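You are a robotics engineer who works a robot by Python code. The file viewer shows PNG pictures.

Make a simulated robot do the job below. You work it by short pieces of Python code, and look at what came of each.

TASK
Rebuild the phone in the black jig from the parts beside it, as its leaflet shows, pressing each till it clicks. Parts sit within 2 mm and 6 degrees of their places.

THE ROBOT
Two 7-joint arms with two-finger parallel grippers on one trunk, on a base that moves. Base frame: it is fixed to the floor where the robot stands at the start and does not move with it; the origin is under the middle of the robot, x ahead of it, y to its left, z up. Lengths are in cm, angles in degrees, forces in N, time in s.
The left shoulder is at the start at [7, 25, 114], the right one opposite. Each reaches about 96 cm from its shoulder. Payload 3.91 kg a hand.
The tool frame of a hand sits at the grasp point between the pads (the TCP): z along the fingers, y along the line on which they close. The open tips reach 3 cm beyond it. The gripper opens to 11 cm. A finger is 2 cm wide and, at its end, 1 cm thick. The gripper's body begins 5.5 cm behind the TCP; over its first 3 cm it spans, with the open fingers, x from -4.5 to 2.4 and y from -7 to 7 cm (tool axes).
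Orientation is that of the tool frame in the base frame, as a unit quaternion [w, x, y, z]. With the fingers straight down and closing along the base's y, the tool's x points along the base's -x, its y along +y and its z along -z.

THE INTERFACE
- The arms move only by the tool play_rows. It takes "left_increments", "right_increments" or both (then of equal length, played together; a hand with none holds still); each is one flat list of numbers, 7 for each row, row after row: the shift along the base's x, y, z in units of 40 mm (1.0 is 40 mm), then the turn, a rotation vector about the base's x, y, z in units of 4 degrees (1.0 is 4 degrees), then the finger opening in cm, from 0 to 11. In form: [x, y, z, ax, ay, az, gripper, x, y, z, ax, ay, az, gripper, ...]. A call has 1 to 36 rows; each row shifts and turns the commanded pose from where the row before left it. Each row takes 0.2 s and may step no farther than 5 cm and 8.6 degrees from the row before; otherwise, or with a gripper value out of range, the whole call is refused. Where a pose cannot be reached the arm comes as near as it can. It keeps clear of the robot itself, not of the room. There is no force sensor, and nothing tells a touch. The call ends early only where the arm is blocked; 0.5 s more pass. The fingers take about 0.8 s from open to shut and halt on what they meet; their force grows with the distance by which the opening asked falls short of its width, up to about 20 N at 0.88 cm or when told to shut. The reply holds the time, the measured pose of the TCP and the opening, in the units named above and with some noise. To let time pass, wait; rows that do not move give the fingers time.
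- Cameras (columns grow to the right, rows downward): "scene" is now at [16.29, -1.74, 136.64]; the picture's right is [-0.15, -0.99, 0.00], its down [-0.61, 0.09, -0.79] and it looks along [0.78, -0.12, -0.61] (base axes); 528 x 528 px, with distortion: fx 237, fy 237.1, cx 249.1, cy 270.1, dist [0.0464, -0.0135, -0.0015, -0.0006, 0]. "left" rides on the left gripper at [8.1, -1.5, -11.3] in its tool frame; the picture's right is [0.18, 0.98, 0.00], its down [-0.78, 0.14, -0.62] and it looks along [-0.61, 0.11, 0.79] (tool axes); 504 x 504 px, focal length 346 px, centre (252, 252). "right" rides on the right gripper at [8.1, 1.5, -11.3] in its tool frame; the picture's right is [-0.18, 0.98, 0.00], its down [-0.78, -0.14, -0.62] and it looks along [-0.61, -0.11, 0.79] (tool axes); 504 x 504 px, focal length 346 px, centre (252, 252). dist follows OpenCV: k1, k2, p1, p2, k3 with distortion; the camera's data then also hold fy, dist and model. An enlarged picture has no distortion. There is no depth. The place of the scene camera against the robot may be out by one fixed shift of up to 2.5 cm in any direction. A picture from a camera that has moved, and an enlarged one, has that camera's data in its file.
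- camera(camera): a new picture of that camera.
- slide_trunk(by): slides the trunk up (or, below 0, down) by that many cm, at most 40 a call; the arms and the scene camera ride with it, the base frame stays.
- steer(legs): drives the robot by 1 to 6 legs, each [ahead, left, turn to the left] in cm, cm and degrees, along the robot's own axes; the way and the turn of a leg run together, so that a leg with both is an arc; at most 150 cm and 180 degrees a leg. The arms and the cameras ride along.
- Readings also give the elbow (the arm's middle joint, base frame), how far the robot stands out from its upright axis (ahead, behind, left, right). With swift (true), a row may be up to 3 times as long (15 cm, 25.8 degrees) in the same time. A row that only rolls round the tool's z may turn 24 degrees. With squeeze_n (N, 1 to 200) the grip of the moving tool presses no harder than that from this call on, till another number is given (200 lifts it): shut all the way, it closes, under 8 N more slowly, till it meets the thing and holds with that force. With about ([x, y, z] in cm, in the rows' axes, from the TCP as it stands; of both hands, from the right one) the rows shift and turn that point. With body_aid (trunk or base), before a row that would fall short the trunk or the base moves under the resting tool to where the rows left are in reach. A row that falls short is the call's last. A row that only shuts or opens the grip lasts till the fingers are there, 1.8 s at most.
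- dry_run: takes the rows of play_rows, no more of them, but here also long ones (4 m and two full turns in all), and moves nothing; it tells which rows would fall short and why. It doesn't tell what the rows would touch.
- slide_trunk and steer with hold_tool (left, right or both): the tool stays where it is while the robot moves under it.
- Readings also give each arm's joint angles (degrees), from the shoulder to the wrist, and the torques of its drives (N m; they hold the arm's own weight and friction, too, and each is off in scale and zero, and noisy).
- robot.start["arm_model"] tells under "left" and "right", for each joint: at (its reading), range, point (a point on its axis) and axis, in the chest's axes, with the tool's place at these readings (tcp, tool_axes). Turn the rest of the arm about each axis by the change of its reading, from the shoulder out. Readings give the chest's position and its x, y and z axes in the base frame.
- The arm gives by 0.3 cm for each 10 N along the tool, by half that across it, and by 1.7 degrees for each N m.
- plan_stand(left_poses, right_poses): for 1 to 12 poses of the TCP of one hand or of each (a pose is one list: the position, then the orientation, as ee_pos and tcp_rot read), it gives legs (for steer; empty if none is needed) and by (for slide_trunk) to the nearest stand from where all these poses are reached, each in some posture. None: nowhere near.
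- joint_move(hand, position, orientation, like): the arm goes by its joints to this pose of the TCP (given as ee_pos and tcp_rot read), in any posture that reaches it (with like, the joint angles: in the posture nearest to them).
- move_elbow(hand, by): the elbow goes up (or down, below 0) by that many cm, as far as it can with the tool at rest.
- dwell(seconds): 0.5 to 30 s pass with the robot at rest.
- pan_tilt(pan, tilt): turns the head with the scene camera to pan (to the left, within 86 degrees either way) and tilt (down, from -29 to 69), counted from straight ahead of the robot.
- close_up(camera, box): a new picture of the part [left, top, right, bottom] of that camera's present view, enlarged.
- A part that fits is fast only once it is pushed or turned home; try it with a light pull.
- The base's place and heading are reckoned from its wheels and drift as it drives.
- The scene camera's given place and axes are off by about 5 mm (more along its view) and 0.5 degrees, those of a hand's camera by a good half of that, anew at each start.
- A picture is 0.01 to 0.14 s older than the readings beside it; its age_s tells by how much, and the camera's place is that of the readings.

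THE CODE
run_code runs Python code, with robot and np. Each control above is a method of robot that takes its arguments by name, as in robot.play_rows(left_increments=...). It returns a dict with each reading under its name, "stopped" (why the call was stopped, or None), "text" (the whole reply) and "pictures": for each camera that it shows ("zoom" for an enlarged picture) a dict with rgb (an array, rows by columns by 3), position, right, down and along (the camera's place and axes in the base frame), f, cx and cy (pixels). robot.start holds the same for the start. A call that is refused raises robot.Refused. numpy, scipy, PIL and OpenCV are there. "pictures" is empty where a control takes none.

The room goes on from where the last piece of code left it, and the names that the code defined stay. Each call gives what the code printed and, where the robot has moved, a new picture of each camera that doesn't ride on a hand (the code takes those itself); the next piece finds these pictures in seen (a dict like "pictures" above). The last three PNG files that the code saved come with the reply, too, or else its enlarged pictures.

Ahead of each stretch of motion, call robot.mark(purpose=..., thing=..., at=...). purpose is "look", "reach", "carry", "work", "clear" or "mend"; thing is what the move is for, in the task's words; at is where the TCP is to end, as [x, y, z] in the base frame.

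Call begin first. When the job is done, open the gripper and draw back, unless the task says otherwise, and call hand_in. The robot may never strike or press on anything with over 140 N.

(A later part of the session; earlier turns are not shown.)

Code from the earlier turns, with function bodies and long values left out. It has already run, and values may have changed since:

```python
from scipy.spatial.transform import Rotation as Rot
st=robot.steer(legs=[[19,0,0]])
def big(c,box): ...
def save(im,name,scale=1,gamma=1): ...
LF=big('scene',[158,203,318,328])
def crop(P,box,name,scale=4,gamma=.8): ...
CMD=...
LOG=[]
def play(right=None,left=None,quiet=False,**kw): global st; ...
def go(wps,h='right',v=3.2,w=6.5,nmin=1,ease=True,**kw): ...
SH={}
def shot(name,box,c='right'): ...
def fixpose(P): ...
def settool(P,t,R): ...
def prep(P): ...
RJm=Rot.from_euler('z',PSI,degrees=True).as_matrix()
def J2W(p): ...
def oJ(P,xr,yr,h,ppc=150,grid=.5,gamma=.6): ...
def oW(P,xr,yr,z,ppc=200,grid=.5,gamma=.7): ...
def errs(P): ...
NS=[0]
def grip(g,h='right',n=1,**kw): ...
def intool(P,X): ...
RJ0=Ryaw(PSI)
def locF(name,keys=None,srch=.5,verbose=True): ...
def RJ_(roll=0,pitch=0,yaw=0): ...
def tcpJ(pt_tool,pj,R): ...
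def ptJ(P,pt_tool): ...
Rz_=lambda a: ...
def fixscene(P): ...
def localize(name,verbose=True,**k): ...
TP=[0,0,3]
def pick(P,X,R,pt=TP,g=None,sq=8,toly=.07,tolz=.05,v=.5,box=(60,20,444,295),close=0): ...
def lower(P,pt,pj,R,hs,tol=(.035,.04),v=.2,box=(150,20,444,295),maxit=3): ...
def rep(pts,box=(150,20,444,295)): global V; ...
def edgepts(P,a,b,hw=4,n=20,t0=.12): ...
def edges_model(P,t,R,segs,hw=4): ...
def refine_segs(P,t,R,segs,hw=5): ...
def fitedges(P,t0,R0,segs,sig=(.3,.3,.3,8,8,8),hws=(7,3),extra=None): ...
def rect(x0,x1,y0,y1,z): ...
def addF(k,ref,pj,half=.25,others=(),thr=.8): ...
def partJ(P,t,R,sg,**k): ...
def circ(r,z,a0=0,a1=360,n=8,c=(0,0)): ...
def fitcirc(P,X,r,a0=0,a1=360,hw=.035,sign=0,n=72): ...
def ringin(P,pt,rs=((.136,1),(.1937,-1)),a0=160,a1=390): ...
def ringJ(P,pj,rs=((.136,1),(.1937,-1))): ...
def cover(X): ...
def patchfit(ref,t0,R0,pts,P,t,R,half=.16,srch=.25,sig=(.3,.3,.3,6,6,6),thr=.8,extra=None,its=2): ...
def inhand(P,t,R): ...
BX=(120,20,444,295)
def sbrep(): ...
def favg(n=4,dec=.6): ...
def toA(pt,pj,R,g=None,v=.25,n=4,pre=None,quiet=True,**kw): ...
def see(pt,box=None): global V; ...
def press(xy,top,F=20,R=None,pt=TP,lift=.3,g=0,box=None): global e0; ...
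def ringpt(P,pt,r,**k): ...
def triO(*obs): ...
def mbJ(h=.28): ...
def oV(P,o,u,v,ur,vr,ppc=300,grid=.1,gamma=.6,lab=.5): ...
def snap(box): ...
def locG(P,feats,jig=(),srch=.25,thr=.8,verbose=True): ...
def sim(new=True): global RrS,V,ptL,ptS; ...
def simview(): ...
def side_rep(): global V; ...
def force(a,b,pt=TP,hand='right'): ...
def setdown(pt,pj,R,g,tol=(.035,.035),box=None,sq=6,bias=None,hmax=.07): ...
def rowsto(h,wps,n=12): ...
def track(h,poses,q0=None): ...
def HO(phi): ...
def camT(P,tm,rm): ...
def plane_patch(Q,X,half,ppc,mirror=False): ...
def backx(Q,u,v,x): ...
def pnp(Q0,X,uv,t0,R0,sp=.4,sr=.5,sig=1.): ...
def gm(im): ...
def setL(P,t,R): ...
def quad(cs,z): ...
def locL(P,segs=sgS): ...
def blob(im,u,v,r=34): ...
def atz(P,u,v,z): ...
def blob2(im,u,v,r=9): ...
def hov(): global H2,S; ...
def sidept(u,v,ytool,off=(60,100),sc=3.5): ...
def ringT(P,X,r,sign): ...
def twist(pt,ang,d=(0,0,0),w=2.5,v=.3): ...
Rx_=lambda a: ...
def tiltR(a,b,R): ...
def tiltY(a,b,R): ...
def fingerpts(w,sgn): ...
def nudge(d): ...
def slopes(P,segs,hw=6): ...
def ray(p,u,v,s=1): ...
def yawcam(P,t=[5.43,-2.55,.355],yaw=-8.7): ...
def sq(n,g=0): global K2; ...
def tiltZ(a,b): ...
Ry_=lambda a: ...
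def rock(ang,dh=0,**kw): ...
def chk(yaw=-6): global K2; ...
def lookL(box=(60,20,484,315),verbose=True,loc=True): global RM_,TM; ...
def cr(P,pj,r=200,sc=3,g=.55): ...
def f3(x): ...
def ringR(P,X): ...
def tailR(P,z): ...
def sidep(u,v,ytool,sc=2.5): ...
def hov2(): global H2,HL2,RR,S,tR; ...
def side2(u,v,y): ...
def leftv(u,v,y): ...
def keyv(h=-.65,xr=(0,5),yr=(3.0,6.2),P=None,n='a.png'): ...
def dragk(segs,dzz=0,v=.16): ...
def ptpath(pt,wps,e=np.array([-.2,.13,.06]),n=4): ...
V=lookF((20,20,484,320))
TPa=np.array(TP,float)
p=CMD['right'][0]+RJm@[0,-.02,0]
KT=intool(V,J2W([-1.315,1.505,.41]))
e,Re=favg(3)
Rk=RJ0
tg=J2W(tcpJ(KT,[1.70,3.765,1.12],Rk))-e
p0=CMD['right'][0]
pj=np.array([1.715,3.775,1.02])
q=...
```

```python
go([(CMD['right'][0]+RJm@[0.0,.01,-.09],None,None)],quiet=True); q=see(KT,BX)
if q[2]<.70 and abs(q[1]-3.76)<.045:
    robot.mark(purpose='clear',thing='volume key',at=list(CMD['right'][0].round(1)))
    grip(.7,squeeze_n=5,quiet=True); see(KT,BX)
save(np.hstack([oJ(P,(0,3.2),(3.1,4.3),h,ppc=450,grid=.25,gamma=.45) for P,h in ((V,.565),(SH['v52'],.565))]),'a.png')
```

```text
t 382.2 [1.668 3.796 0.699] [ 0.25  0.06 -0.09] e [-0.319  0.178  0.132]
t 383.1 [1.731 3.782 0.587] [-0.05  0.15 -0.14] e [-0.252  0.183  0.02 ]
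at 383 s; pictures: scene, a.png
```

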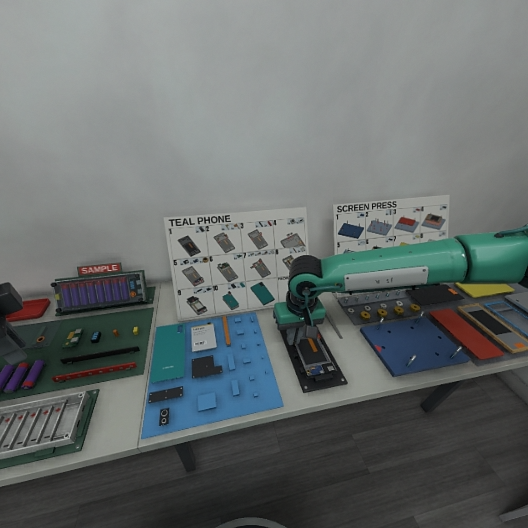

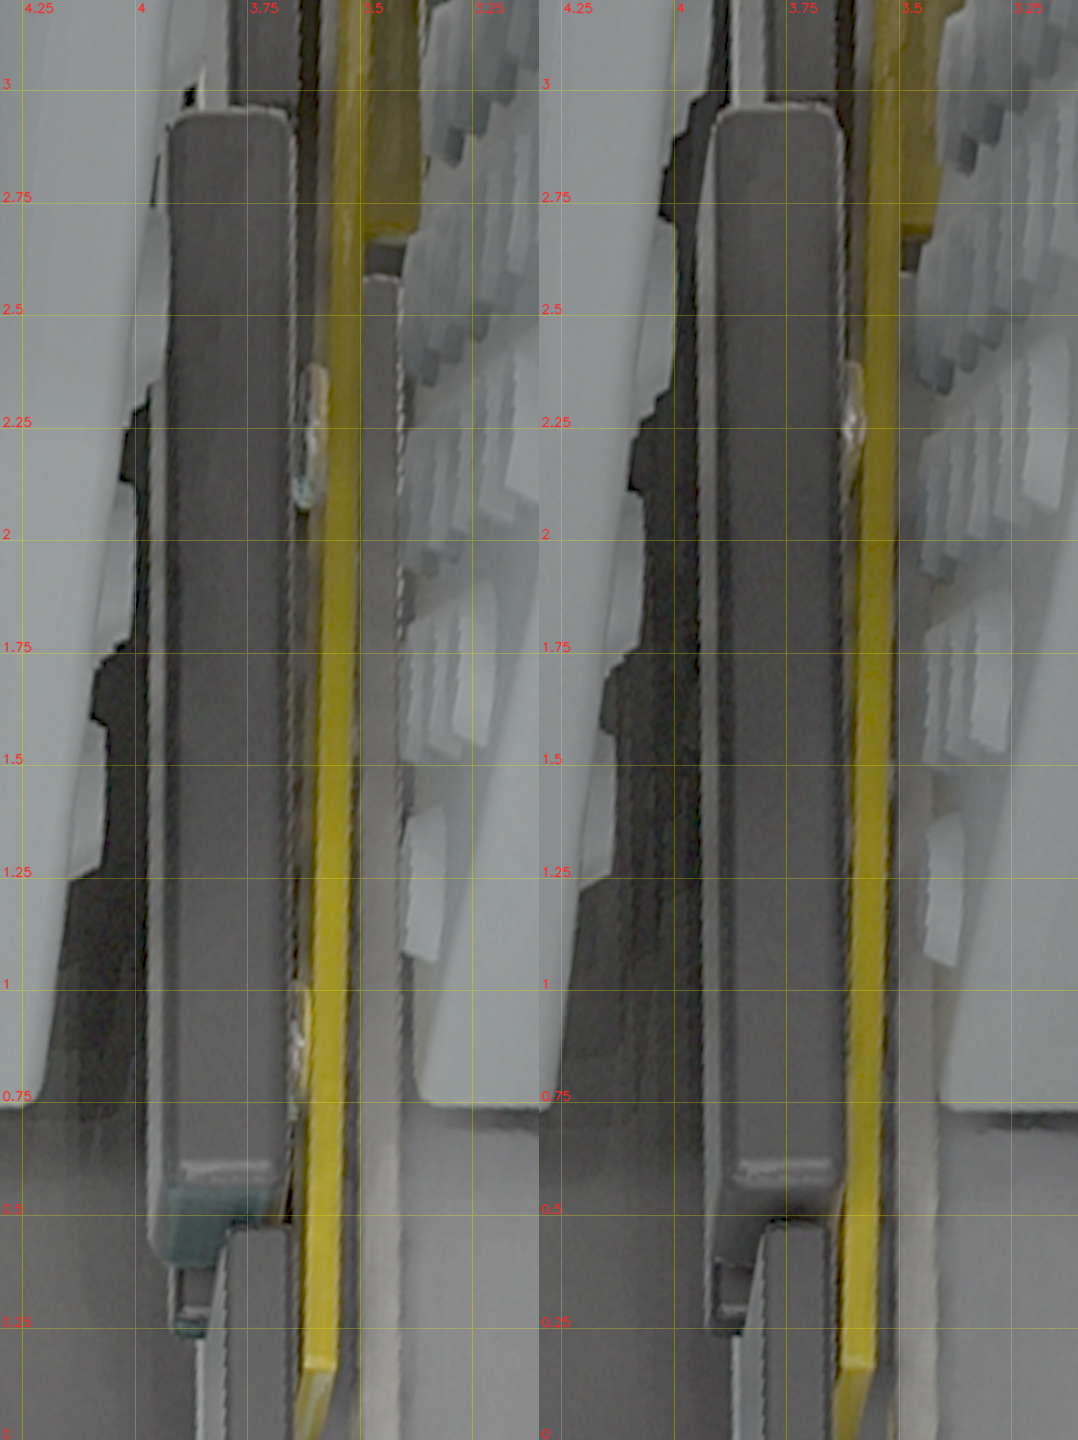

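```python
FK=np.array([0,2.5+.42,3.]); Rp=RJ_(4.8); e,Re=favg(5); p0=CMD['right'][0]
tg=J2W(tcpJ(FK,[1.63,3.97,1.0],Rp))-e
robot.mark(purpose='work',thing='volume key',at=list((tg-[0,0,.7]).round(1)))
go([(p0+[0,0,.7],None,None),(tg+[0,0,.25],Re.T@Rp,5.0),(tg,None,None)],v=.6,w=3,quiet=True,squeeze_n=20)
see(FK,BX); print(ptJ(V,FK*[1,-1,1]),st['right_width'])
save(oJ(V,(0,3.2),(3.1,4.3),.565,ppc=450,grid=.25,gamma=.45),'a.png')
```

```text
t 385.3 [1.733 3.937 0.939] [ 4.67  0.01 -0.11] e [-0.185  0.149  0.013]
[ 1.721 -1.883  0.464] 5.06
at 385 s; pictures: scene, a.png
```

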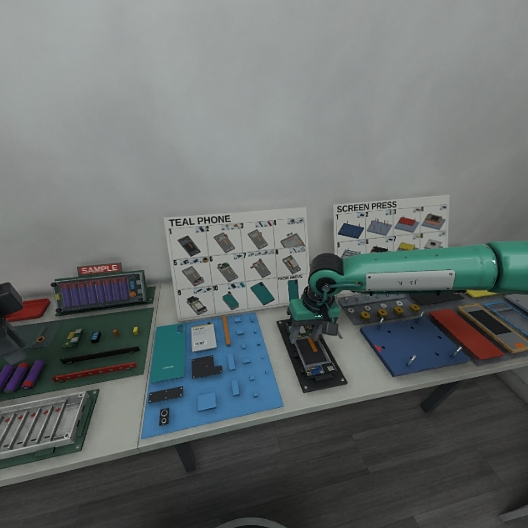

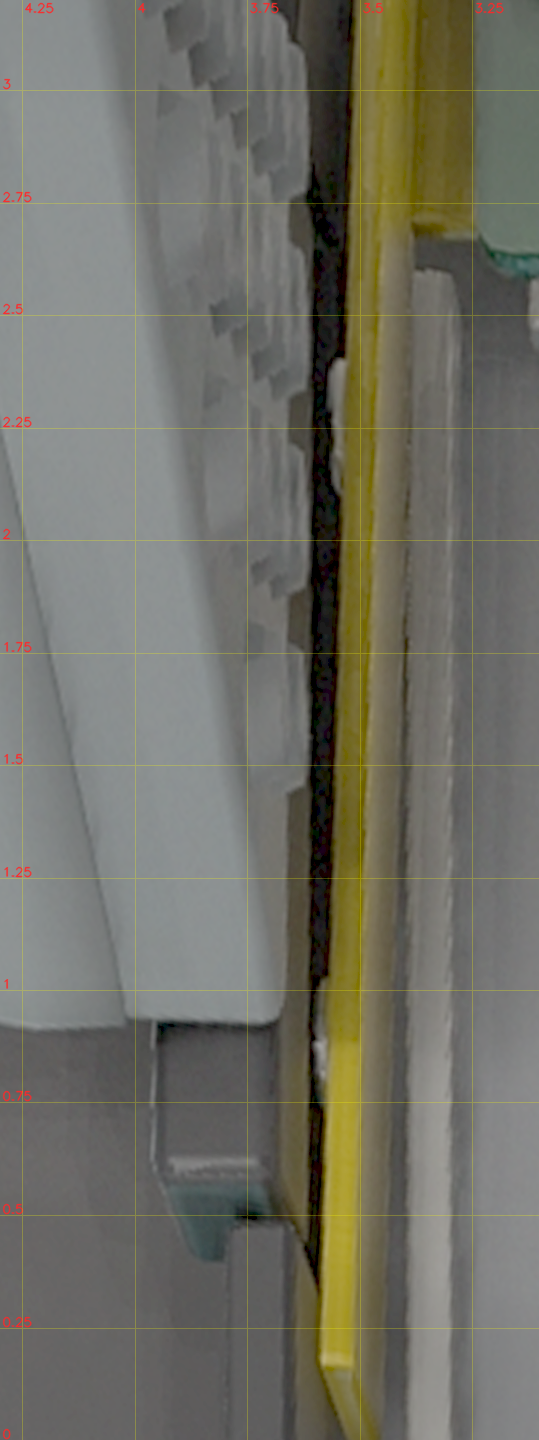

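```python
e0=.05; i0=len(LOG)-1
p=CMD['right'][0]+RJm@[-.07,0,0]
go([(p+[0,0,-.06],None,None),(p+[0,0,-.62],None,None)],v=.2,quiet=True); rep([FK,FK*[1,-1,1]],BX); force(i0,len(LOG)-1)
save(np.hstack([oJ(P,(0,1.5),(3.1,4.3),.565,ppc=500,grid=.25,gamma=.45) for P in (V,SH['v55'])]),'a.png')
```

```text
386.4 F 9.4 [1.608 3.954 0.663] [ 1.598 -1.863  0.14 ] [ 5.13 -0.12 -0.11] [16.5, -1.62, 7.62, 1.59, -0.08, -0.23, 0.07]
386.4 [-2.82 -1.47 -1.33  0.05 -0.06 -0.03  0.04] F [-0.3 -1.   5.9] res [-0.3  -1.04  0.5   0.07 -0.06  0.09  0.04]
at 386 s; pictures: scene, a.png
```

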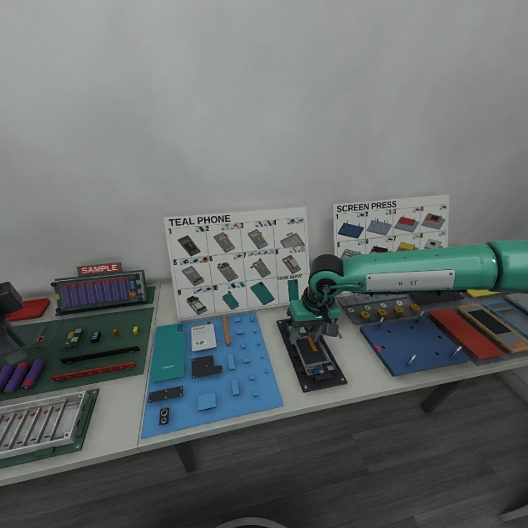

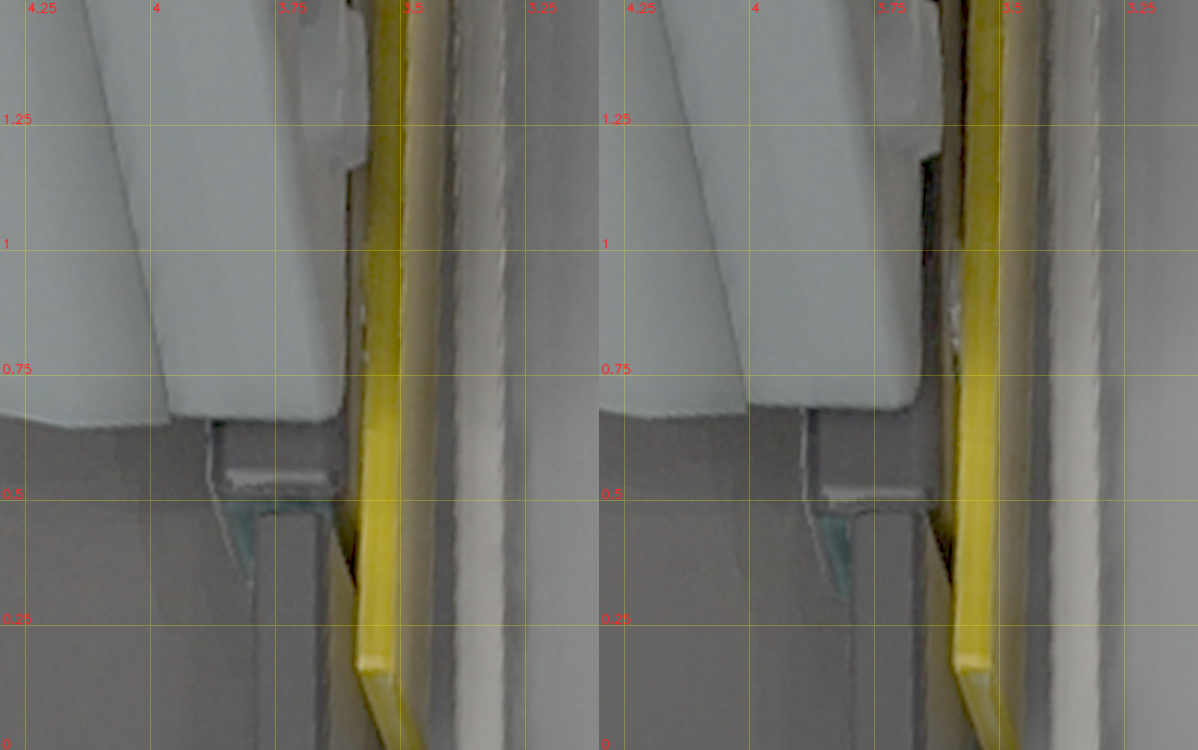

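```python
Rn=RJm@Rx_(-.9)@RJm.T@CMD['right'][1]; c=CMD['right'][0]+CMD['right'][1]@TPa
go([(c-Rn@TPa+[0,0,-.2],Rn,None)],v=.1,quiet=True); rep([FK,FK*[1,-1,1]],BX); force(i0,len(LOG)-1)
save(np.hstack([oJ(P,(0,1.5),(3.1,4.3),.565,ppc=500,grid=.25,gamma=.45) for P in (V,SH['v56'])]),'a.png')
```

```text
Traceback (most recent call last):
  File "code80", line 5, in rep
    V=lookF(box,verbose=False); F_=((V['T'][0]-V['cmd'][0])[2]-e0)/.03
  File "code41", line 3, in lookF
    NS[0]+=1; name='v%d'%NS[0]; P=shot(name,list(box)); P['name']=name; prep(P); locF(name,verbose=verbose); return P
                                                                                 ~~~~^^^^^^^^^^^^^^^^^^^^^^
  File "code38", line 17, in locF
    s=least_squares(f,np.zeros(6),loss='soft_l1',f_scale=1.5); s=least_squares(f,s.x,loss='cauchy',f_scale=2)
  File "code38", line 15, in f
    R=Rot.from_rotvec(np.radians(x[3:])).as_matrix()@R0; c=t0+x[:3]+R@TM; q=(Xs-c)@(R@RM_)
                                                                             ~~^~
ValueError: operands could not be broadcast together with shapes (0,) (3,)
at 387 s; pictures: scene, 5543_zoom.png, 5544_zoom.png, 5545_zoom.png
```

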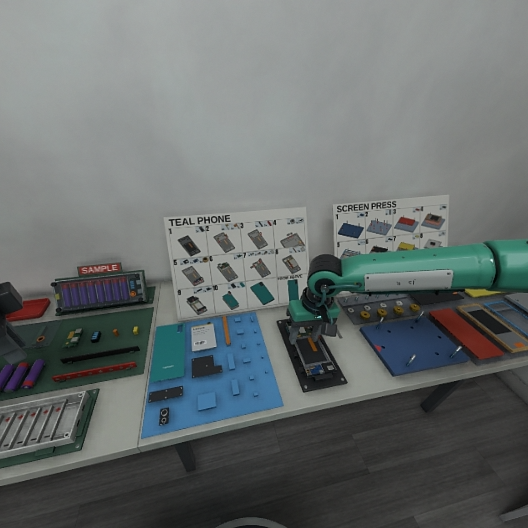

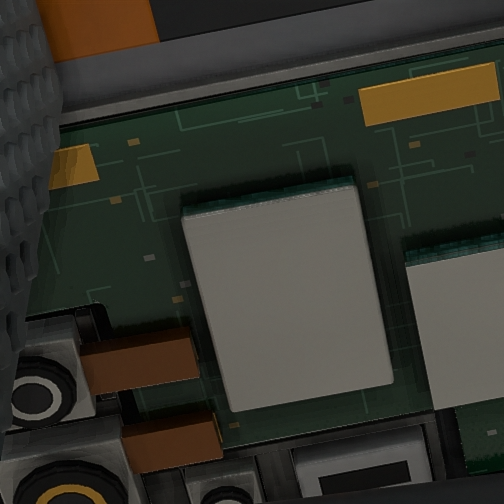

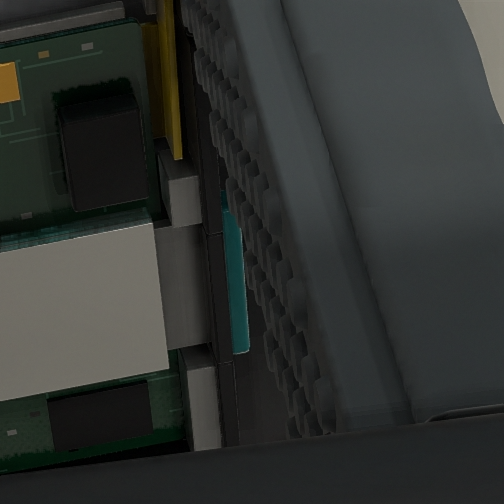

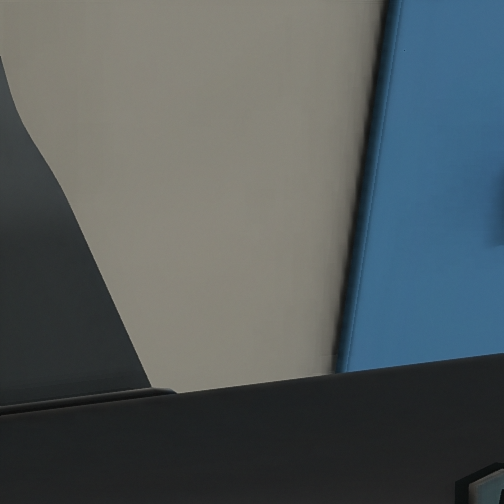

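```python
nm='v%d'%NS[0]; P=SH[nm]; pr=P['prior']; P['prior']=V['T']; Vp=V
locF(nm); V=P; print(ptJ(V,FK),ptJ(V,FK*[1,-1,1]),'frame tilt',np.degrees(Rot.from_matrix(V['T'][1]@pr[1].T).as_rotvec()), V['T'][0]-pr[0]); force(i0,len(LOG)-1)
save(np.hstack([oJ(P,(0,1.5),(3.1,4.3),.565,ppc=500,grid=.25,gamma=.45) for P in (V,SH['v56'])]),'a.png')
```

```text
v234 frame: n 24 res 0.8 J [1.599 0.806 3.378] rpy [ 4.88 -0.04 -0.13] d prior [ 0.    0.03 -0.01 -0.25  0.06 -0.02]
[1.608 3.971 0.637] [ 1.595 -1.848  0.14 ] frame tilt [-56.168 -48.425 -18.783] [  7.09   -4.401 -10.332]
387.2 [-4.31 -1.96 -2.96 -0.37  0.04  0.08 -0.02] F [ 0.  -0.9  9.5] res [-0.07 -1.55  0.27 -0.36  0.01  0.11 -0.02]
at 387 s; pictures: a.png
```

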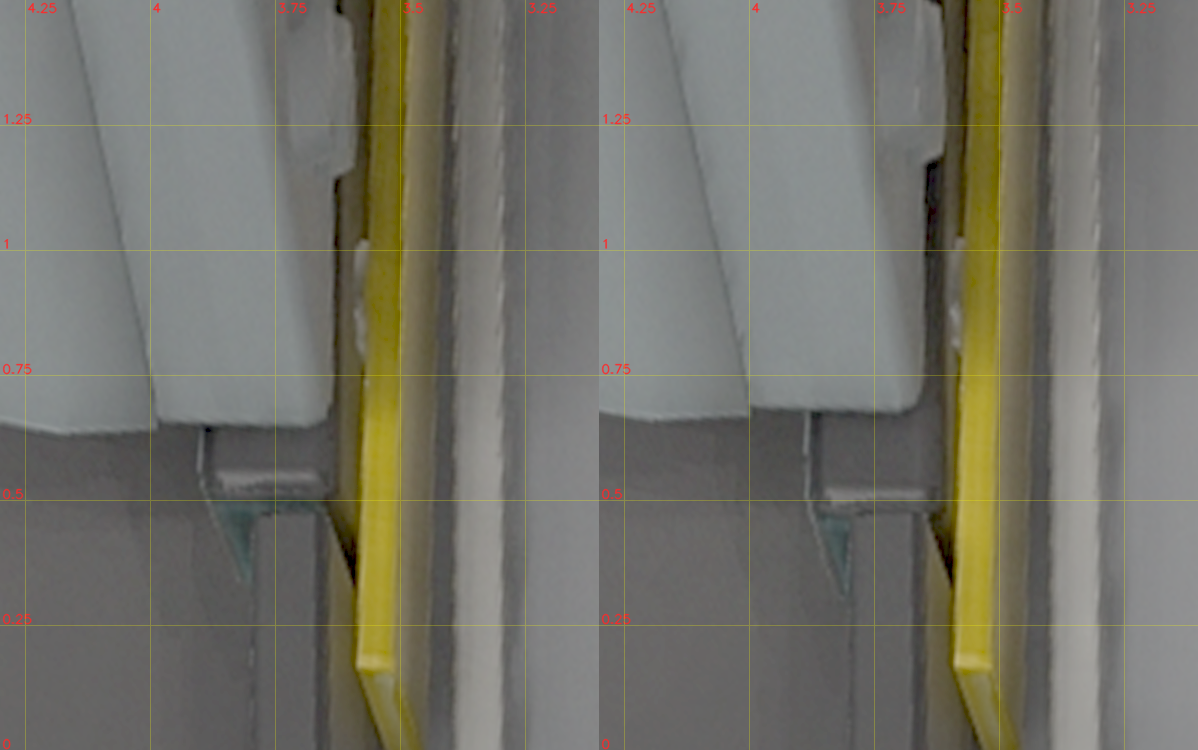

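```python
def relook(box=None):
    global V
    NS[0]+=1; name='v%d'%NS[0]; P=shot(name,list(box or BX)); P['name']=name; prep(P); P['prior0']=P['prior']; P['prior']=V['T']; locF(name); V=P
    print('vs reading',np.degrees(Rot.from_matrix(V['T'][1]@V['tcp'][1].T).as_rotvec()).round(2),V['T'][0]-V['tcp'][0],'e',errs(V)[0])
Rn=RJm@Rx_(-.7)@RJm.T@CMD['right'][1]; c=CMD['right'][0]+CMD['right'][1]@TPa
go([(c-Rn@TPa+[0,0,-.2],Rn,None)],v=.1,quiet=True); relook(); print(ptJ(V,FK),ptJ(V,FK*[1,-1,1])); force(i0,len(LOG)-1)
save(np.hstack([oJ(P,(0,1.5),(3.1,4.3),.565,ppc=500,grid=.25,gamma=.45) for P in (V,SH['v56'])]),'a.png')
```

```text
v235 frame: n 22 res 0.8 J [1.578 0.795 3.378] rpy [ 5.07 -0.37 -0.14] d prior [-0.02 -0.01  0.    0.21 -0.32 -0.01]
vs reading [1.29 0.11 0.34] [-0.116 -0.082  0.008] e [-0.261  0.074  0.714]
[1.603 3.969 0.648] [ 1.592 -1.848  0.132]
388.1 [-5.81 -1.03 -4.21 -2.25 -0.56  0.09  0.  ] F [-3.   0.3 14.7] res [-0.22 -1.23  0.45 -0.68  0.08  0.09 -0.  ]
at 388 s; pictures: scene, a.png
```

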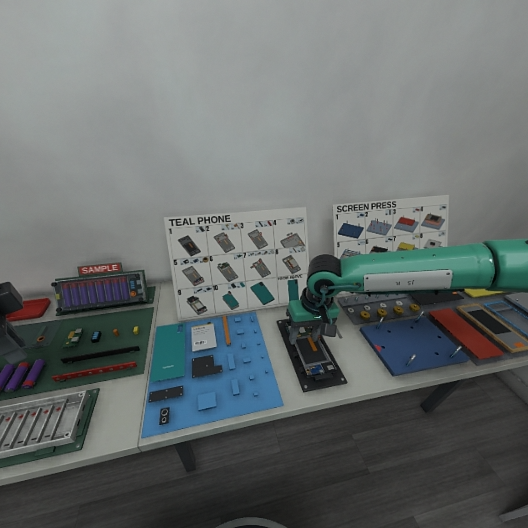

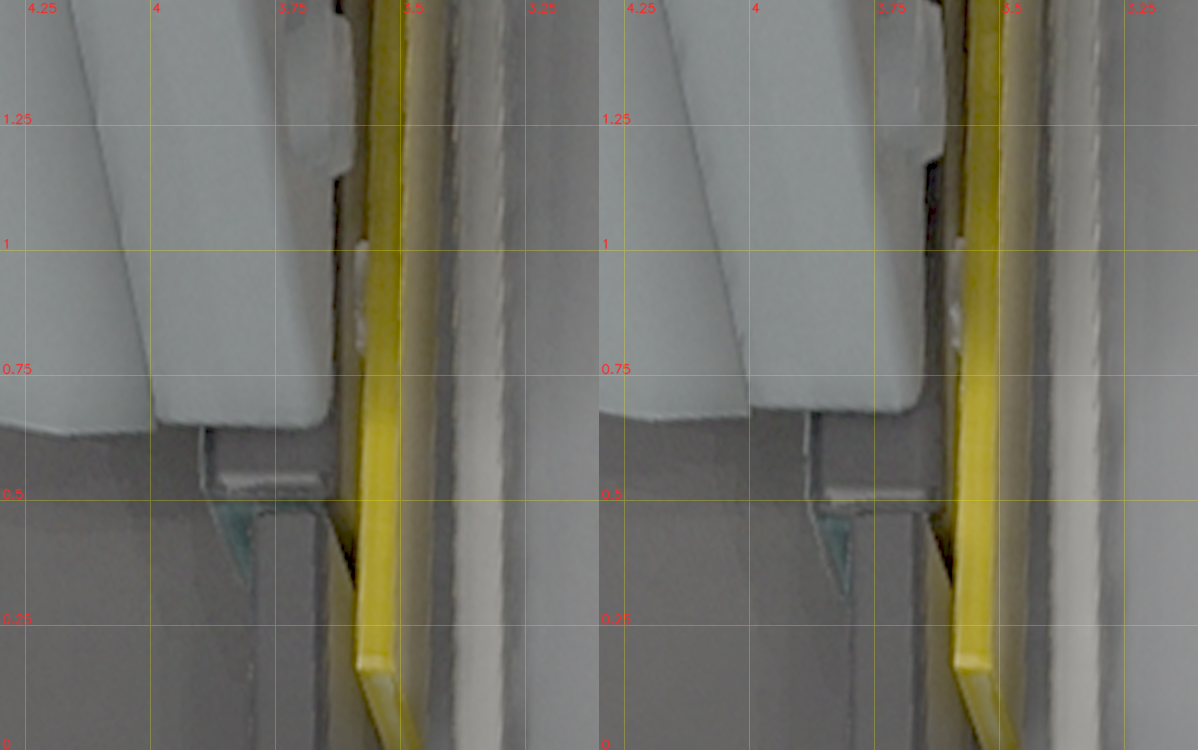

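```python
def prep(P):
    if 'prior' not in P:
        try: t,R=fixpose(P)
        except Exception: t,R=P['tcp']
        if 'tcp' in P:
            if np.degrees(Rot.from_matrix(R@P['tcp'][1].T).magnitude())>3 or np.linalg.norm(t-P['tcp'][0])>1: t,R=P['tcp']
            t=(t+P['tcp'][0])/2; R=Rot.from_matrix([R,P['tcp'][1]]).mean().as_matrix()
        P['prior']=(t,R); settool(P,t,R)
save(SH['v161']['rgb'],'a.png',scale=.65,gamma=.7)
crop(LF,(700,265,900,445),'b.png',6)
crop(LF,(110,500,530,700),'c.png',4)
```

```text
at 388 s; pictures: a.png, b.png, c.png
```

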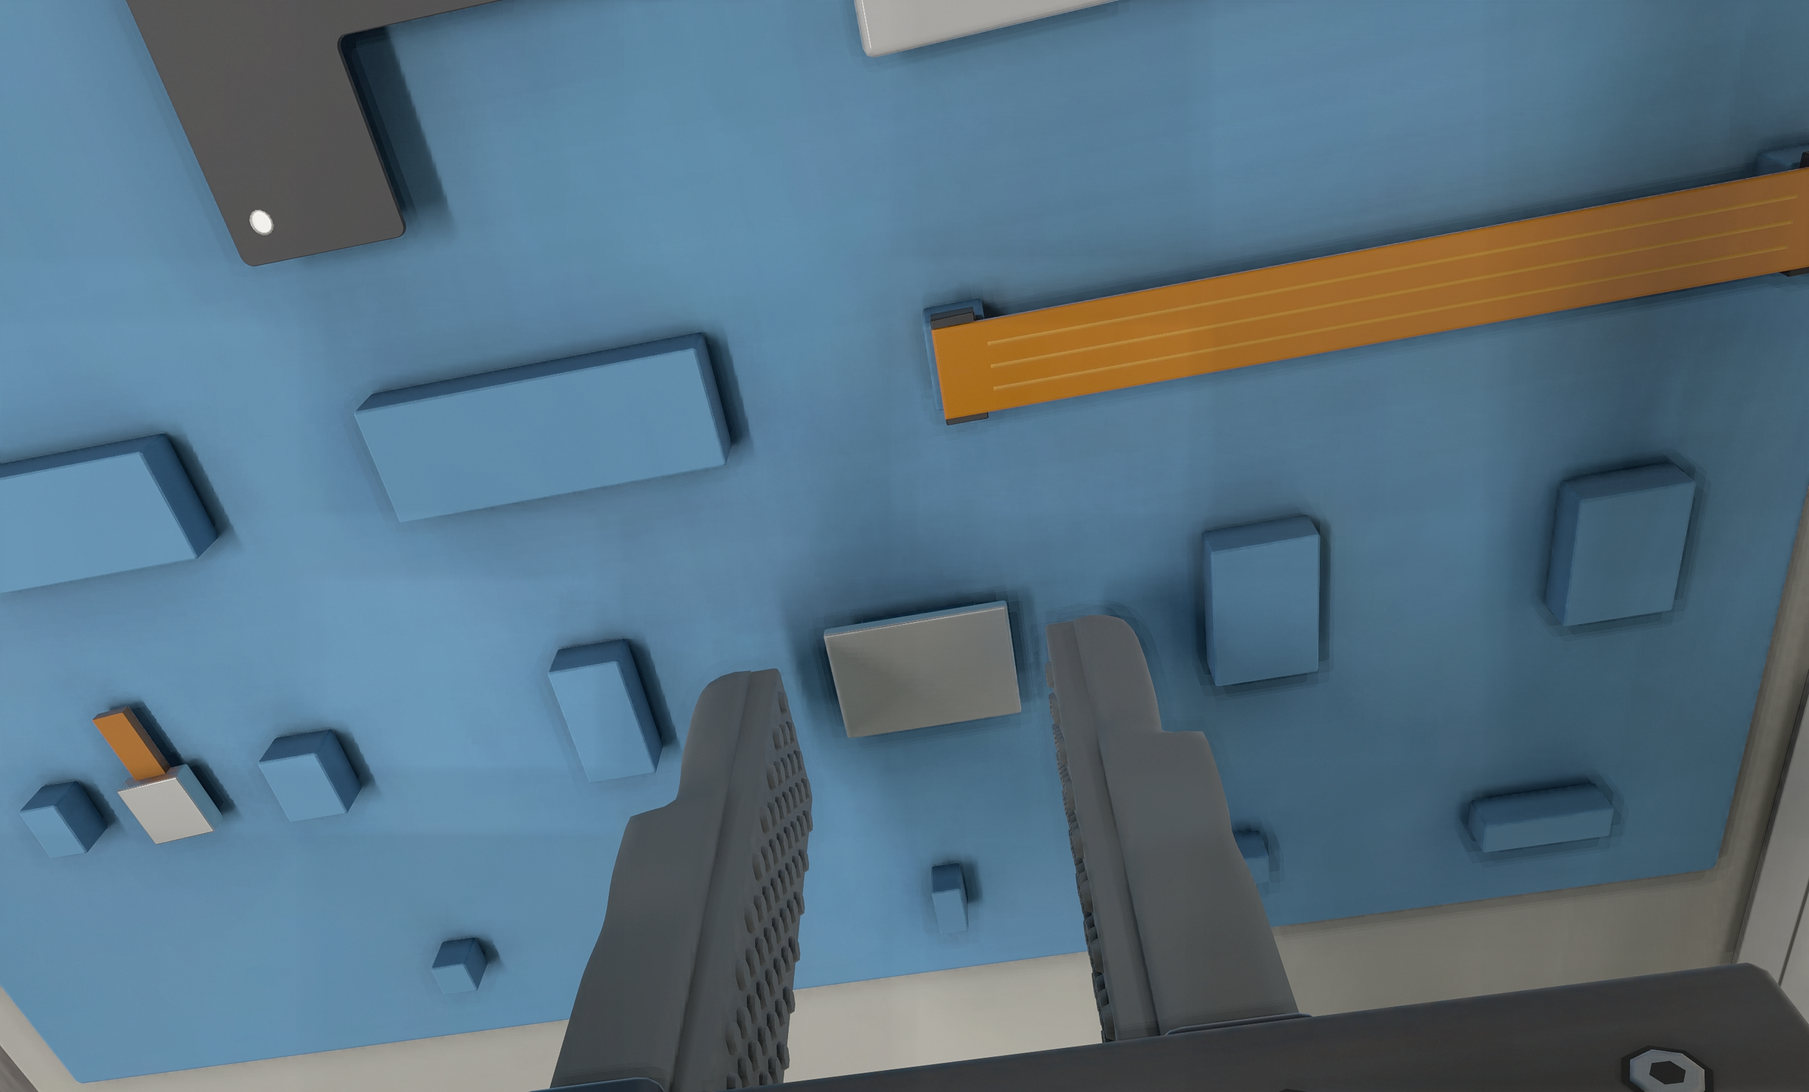

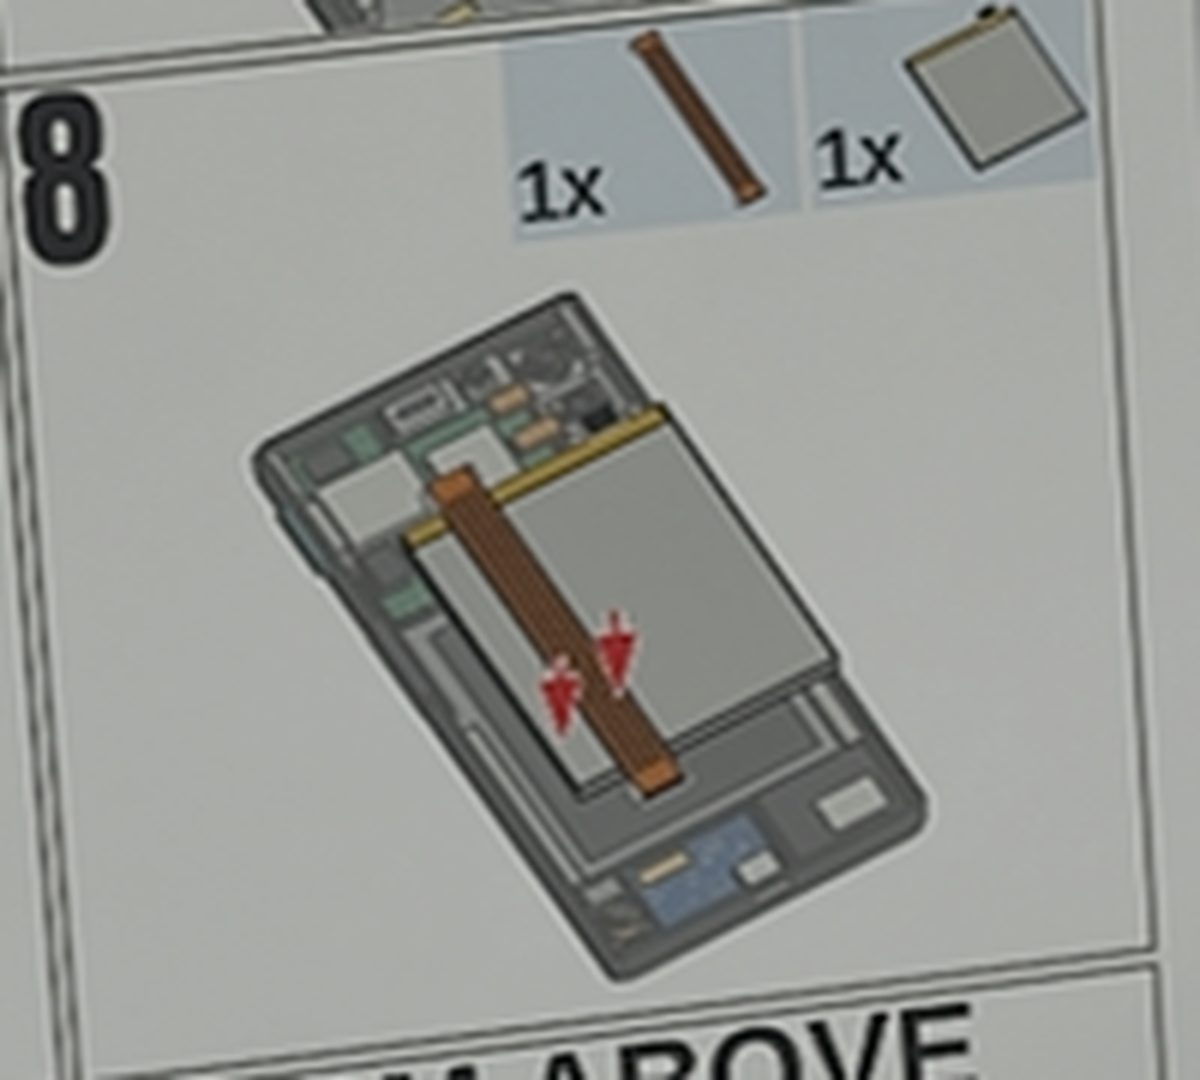

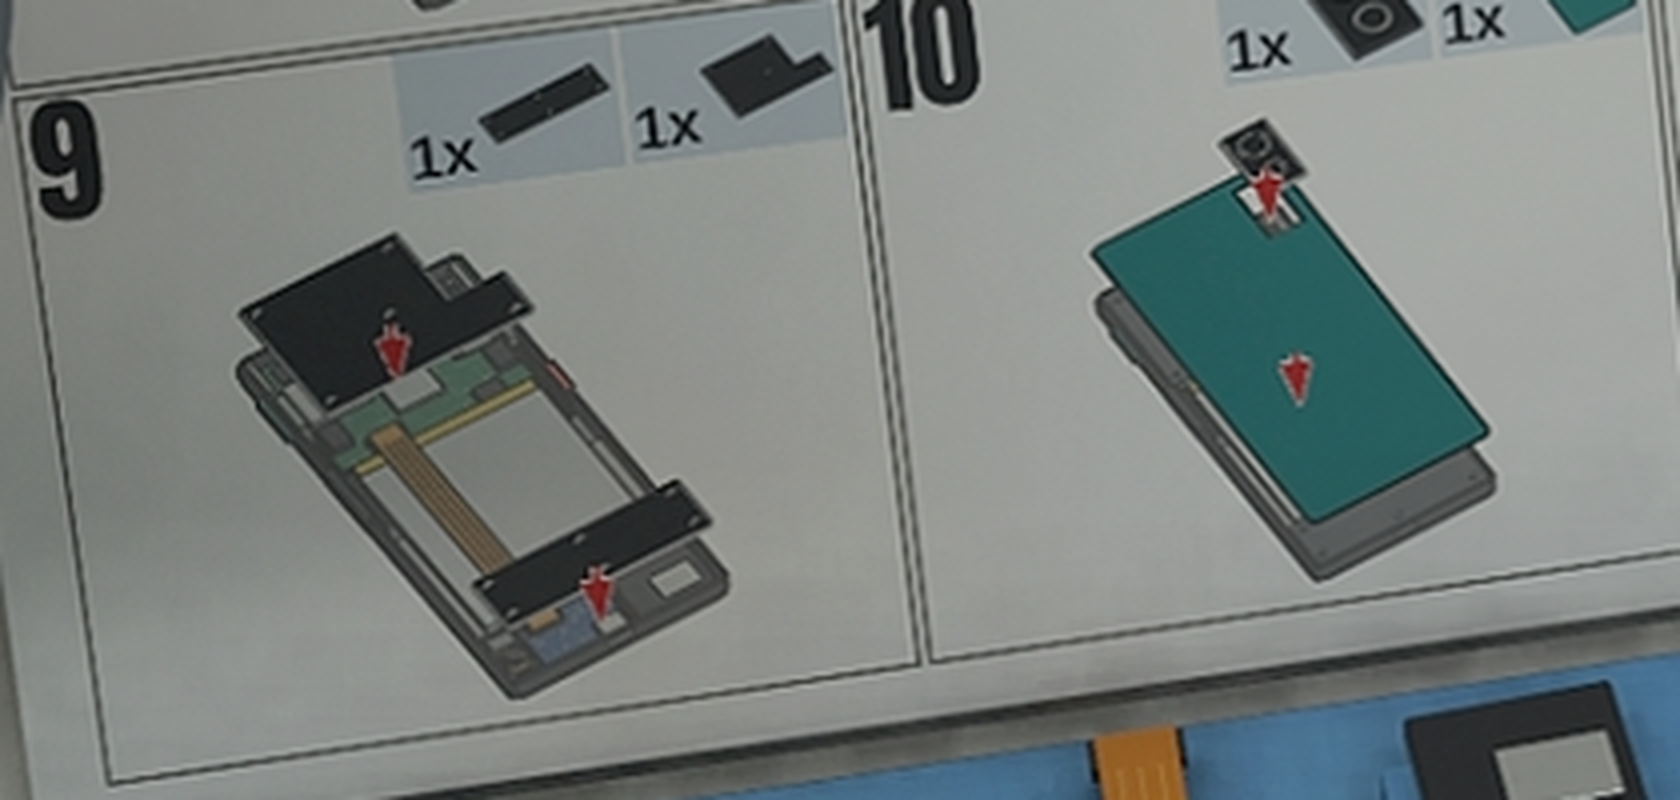

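```python
p0=CMD['right'][0]
tg=J2W([3.0,2.6,6.2])
robot.mark(purpose='clear',thing='volume key',at=list(tg.round(1)))
go([(p0+[0,0,.75],None,None),(p0+[0,0,1.6],None,None),(tg,Rz_(-25)@RJ0,8.0)],v=1.0,w=6,quiet=True)
see(TP,(20,20,484,320)); VC1=V
save(V['rgb'],'a.png',scale=.7,gamma=.6)
print(cover(np.array([76.2,5.1,81.3])))
S=fixscene(big('scene',[130,305,290,445])); SM=S
save(oW(S,(53,85),(-6,21),81.0,ppc=55,grid=1),'b.png')
```

```text
t 390.3 [2.775 2.751 3.252] [ -0.05  -0.14 -24.64] e [-0.238  0.145  0.052]
[]
at 390 s; pictures: scene, a.png, b.png
```

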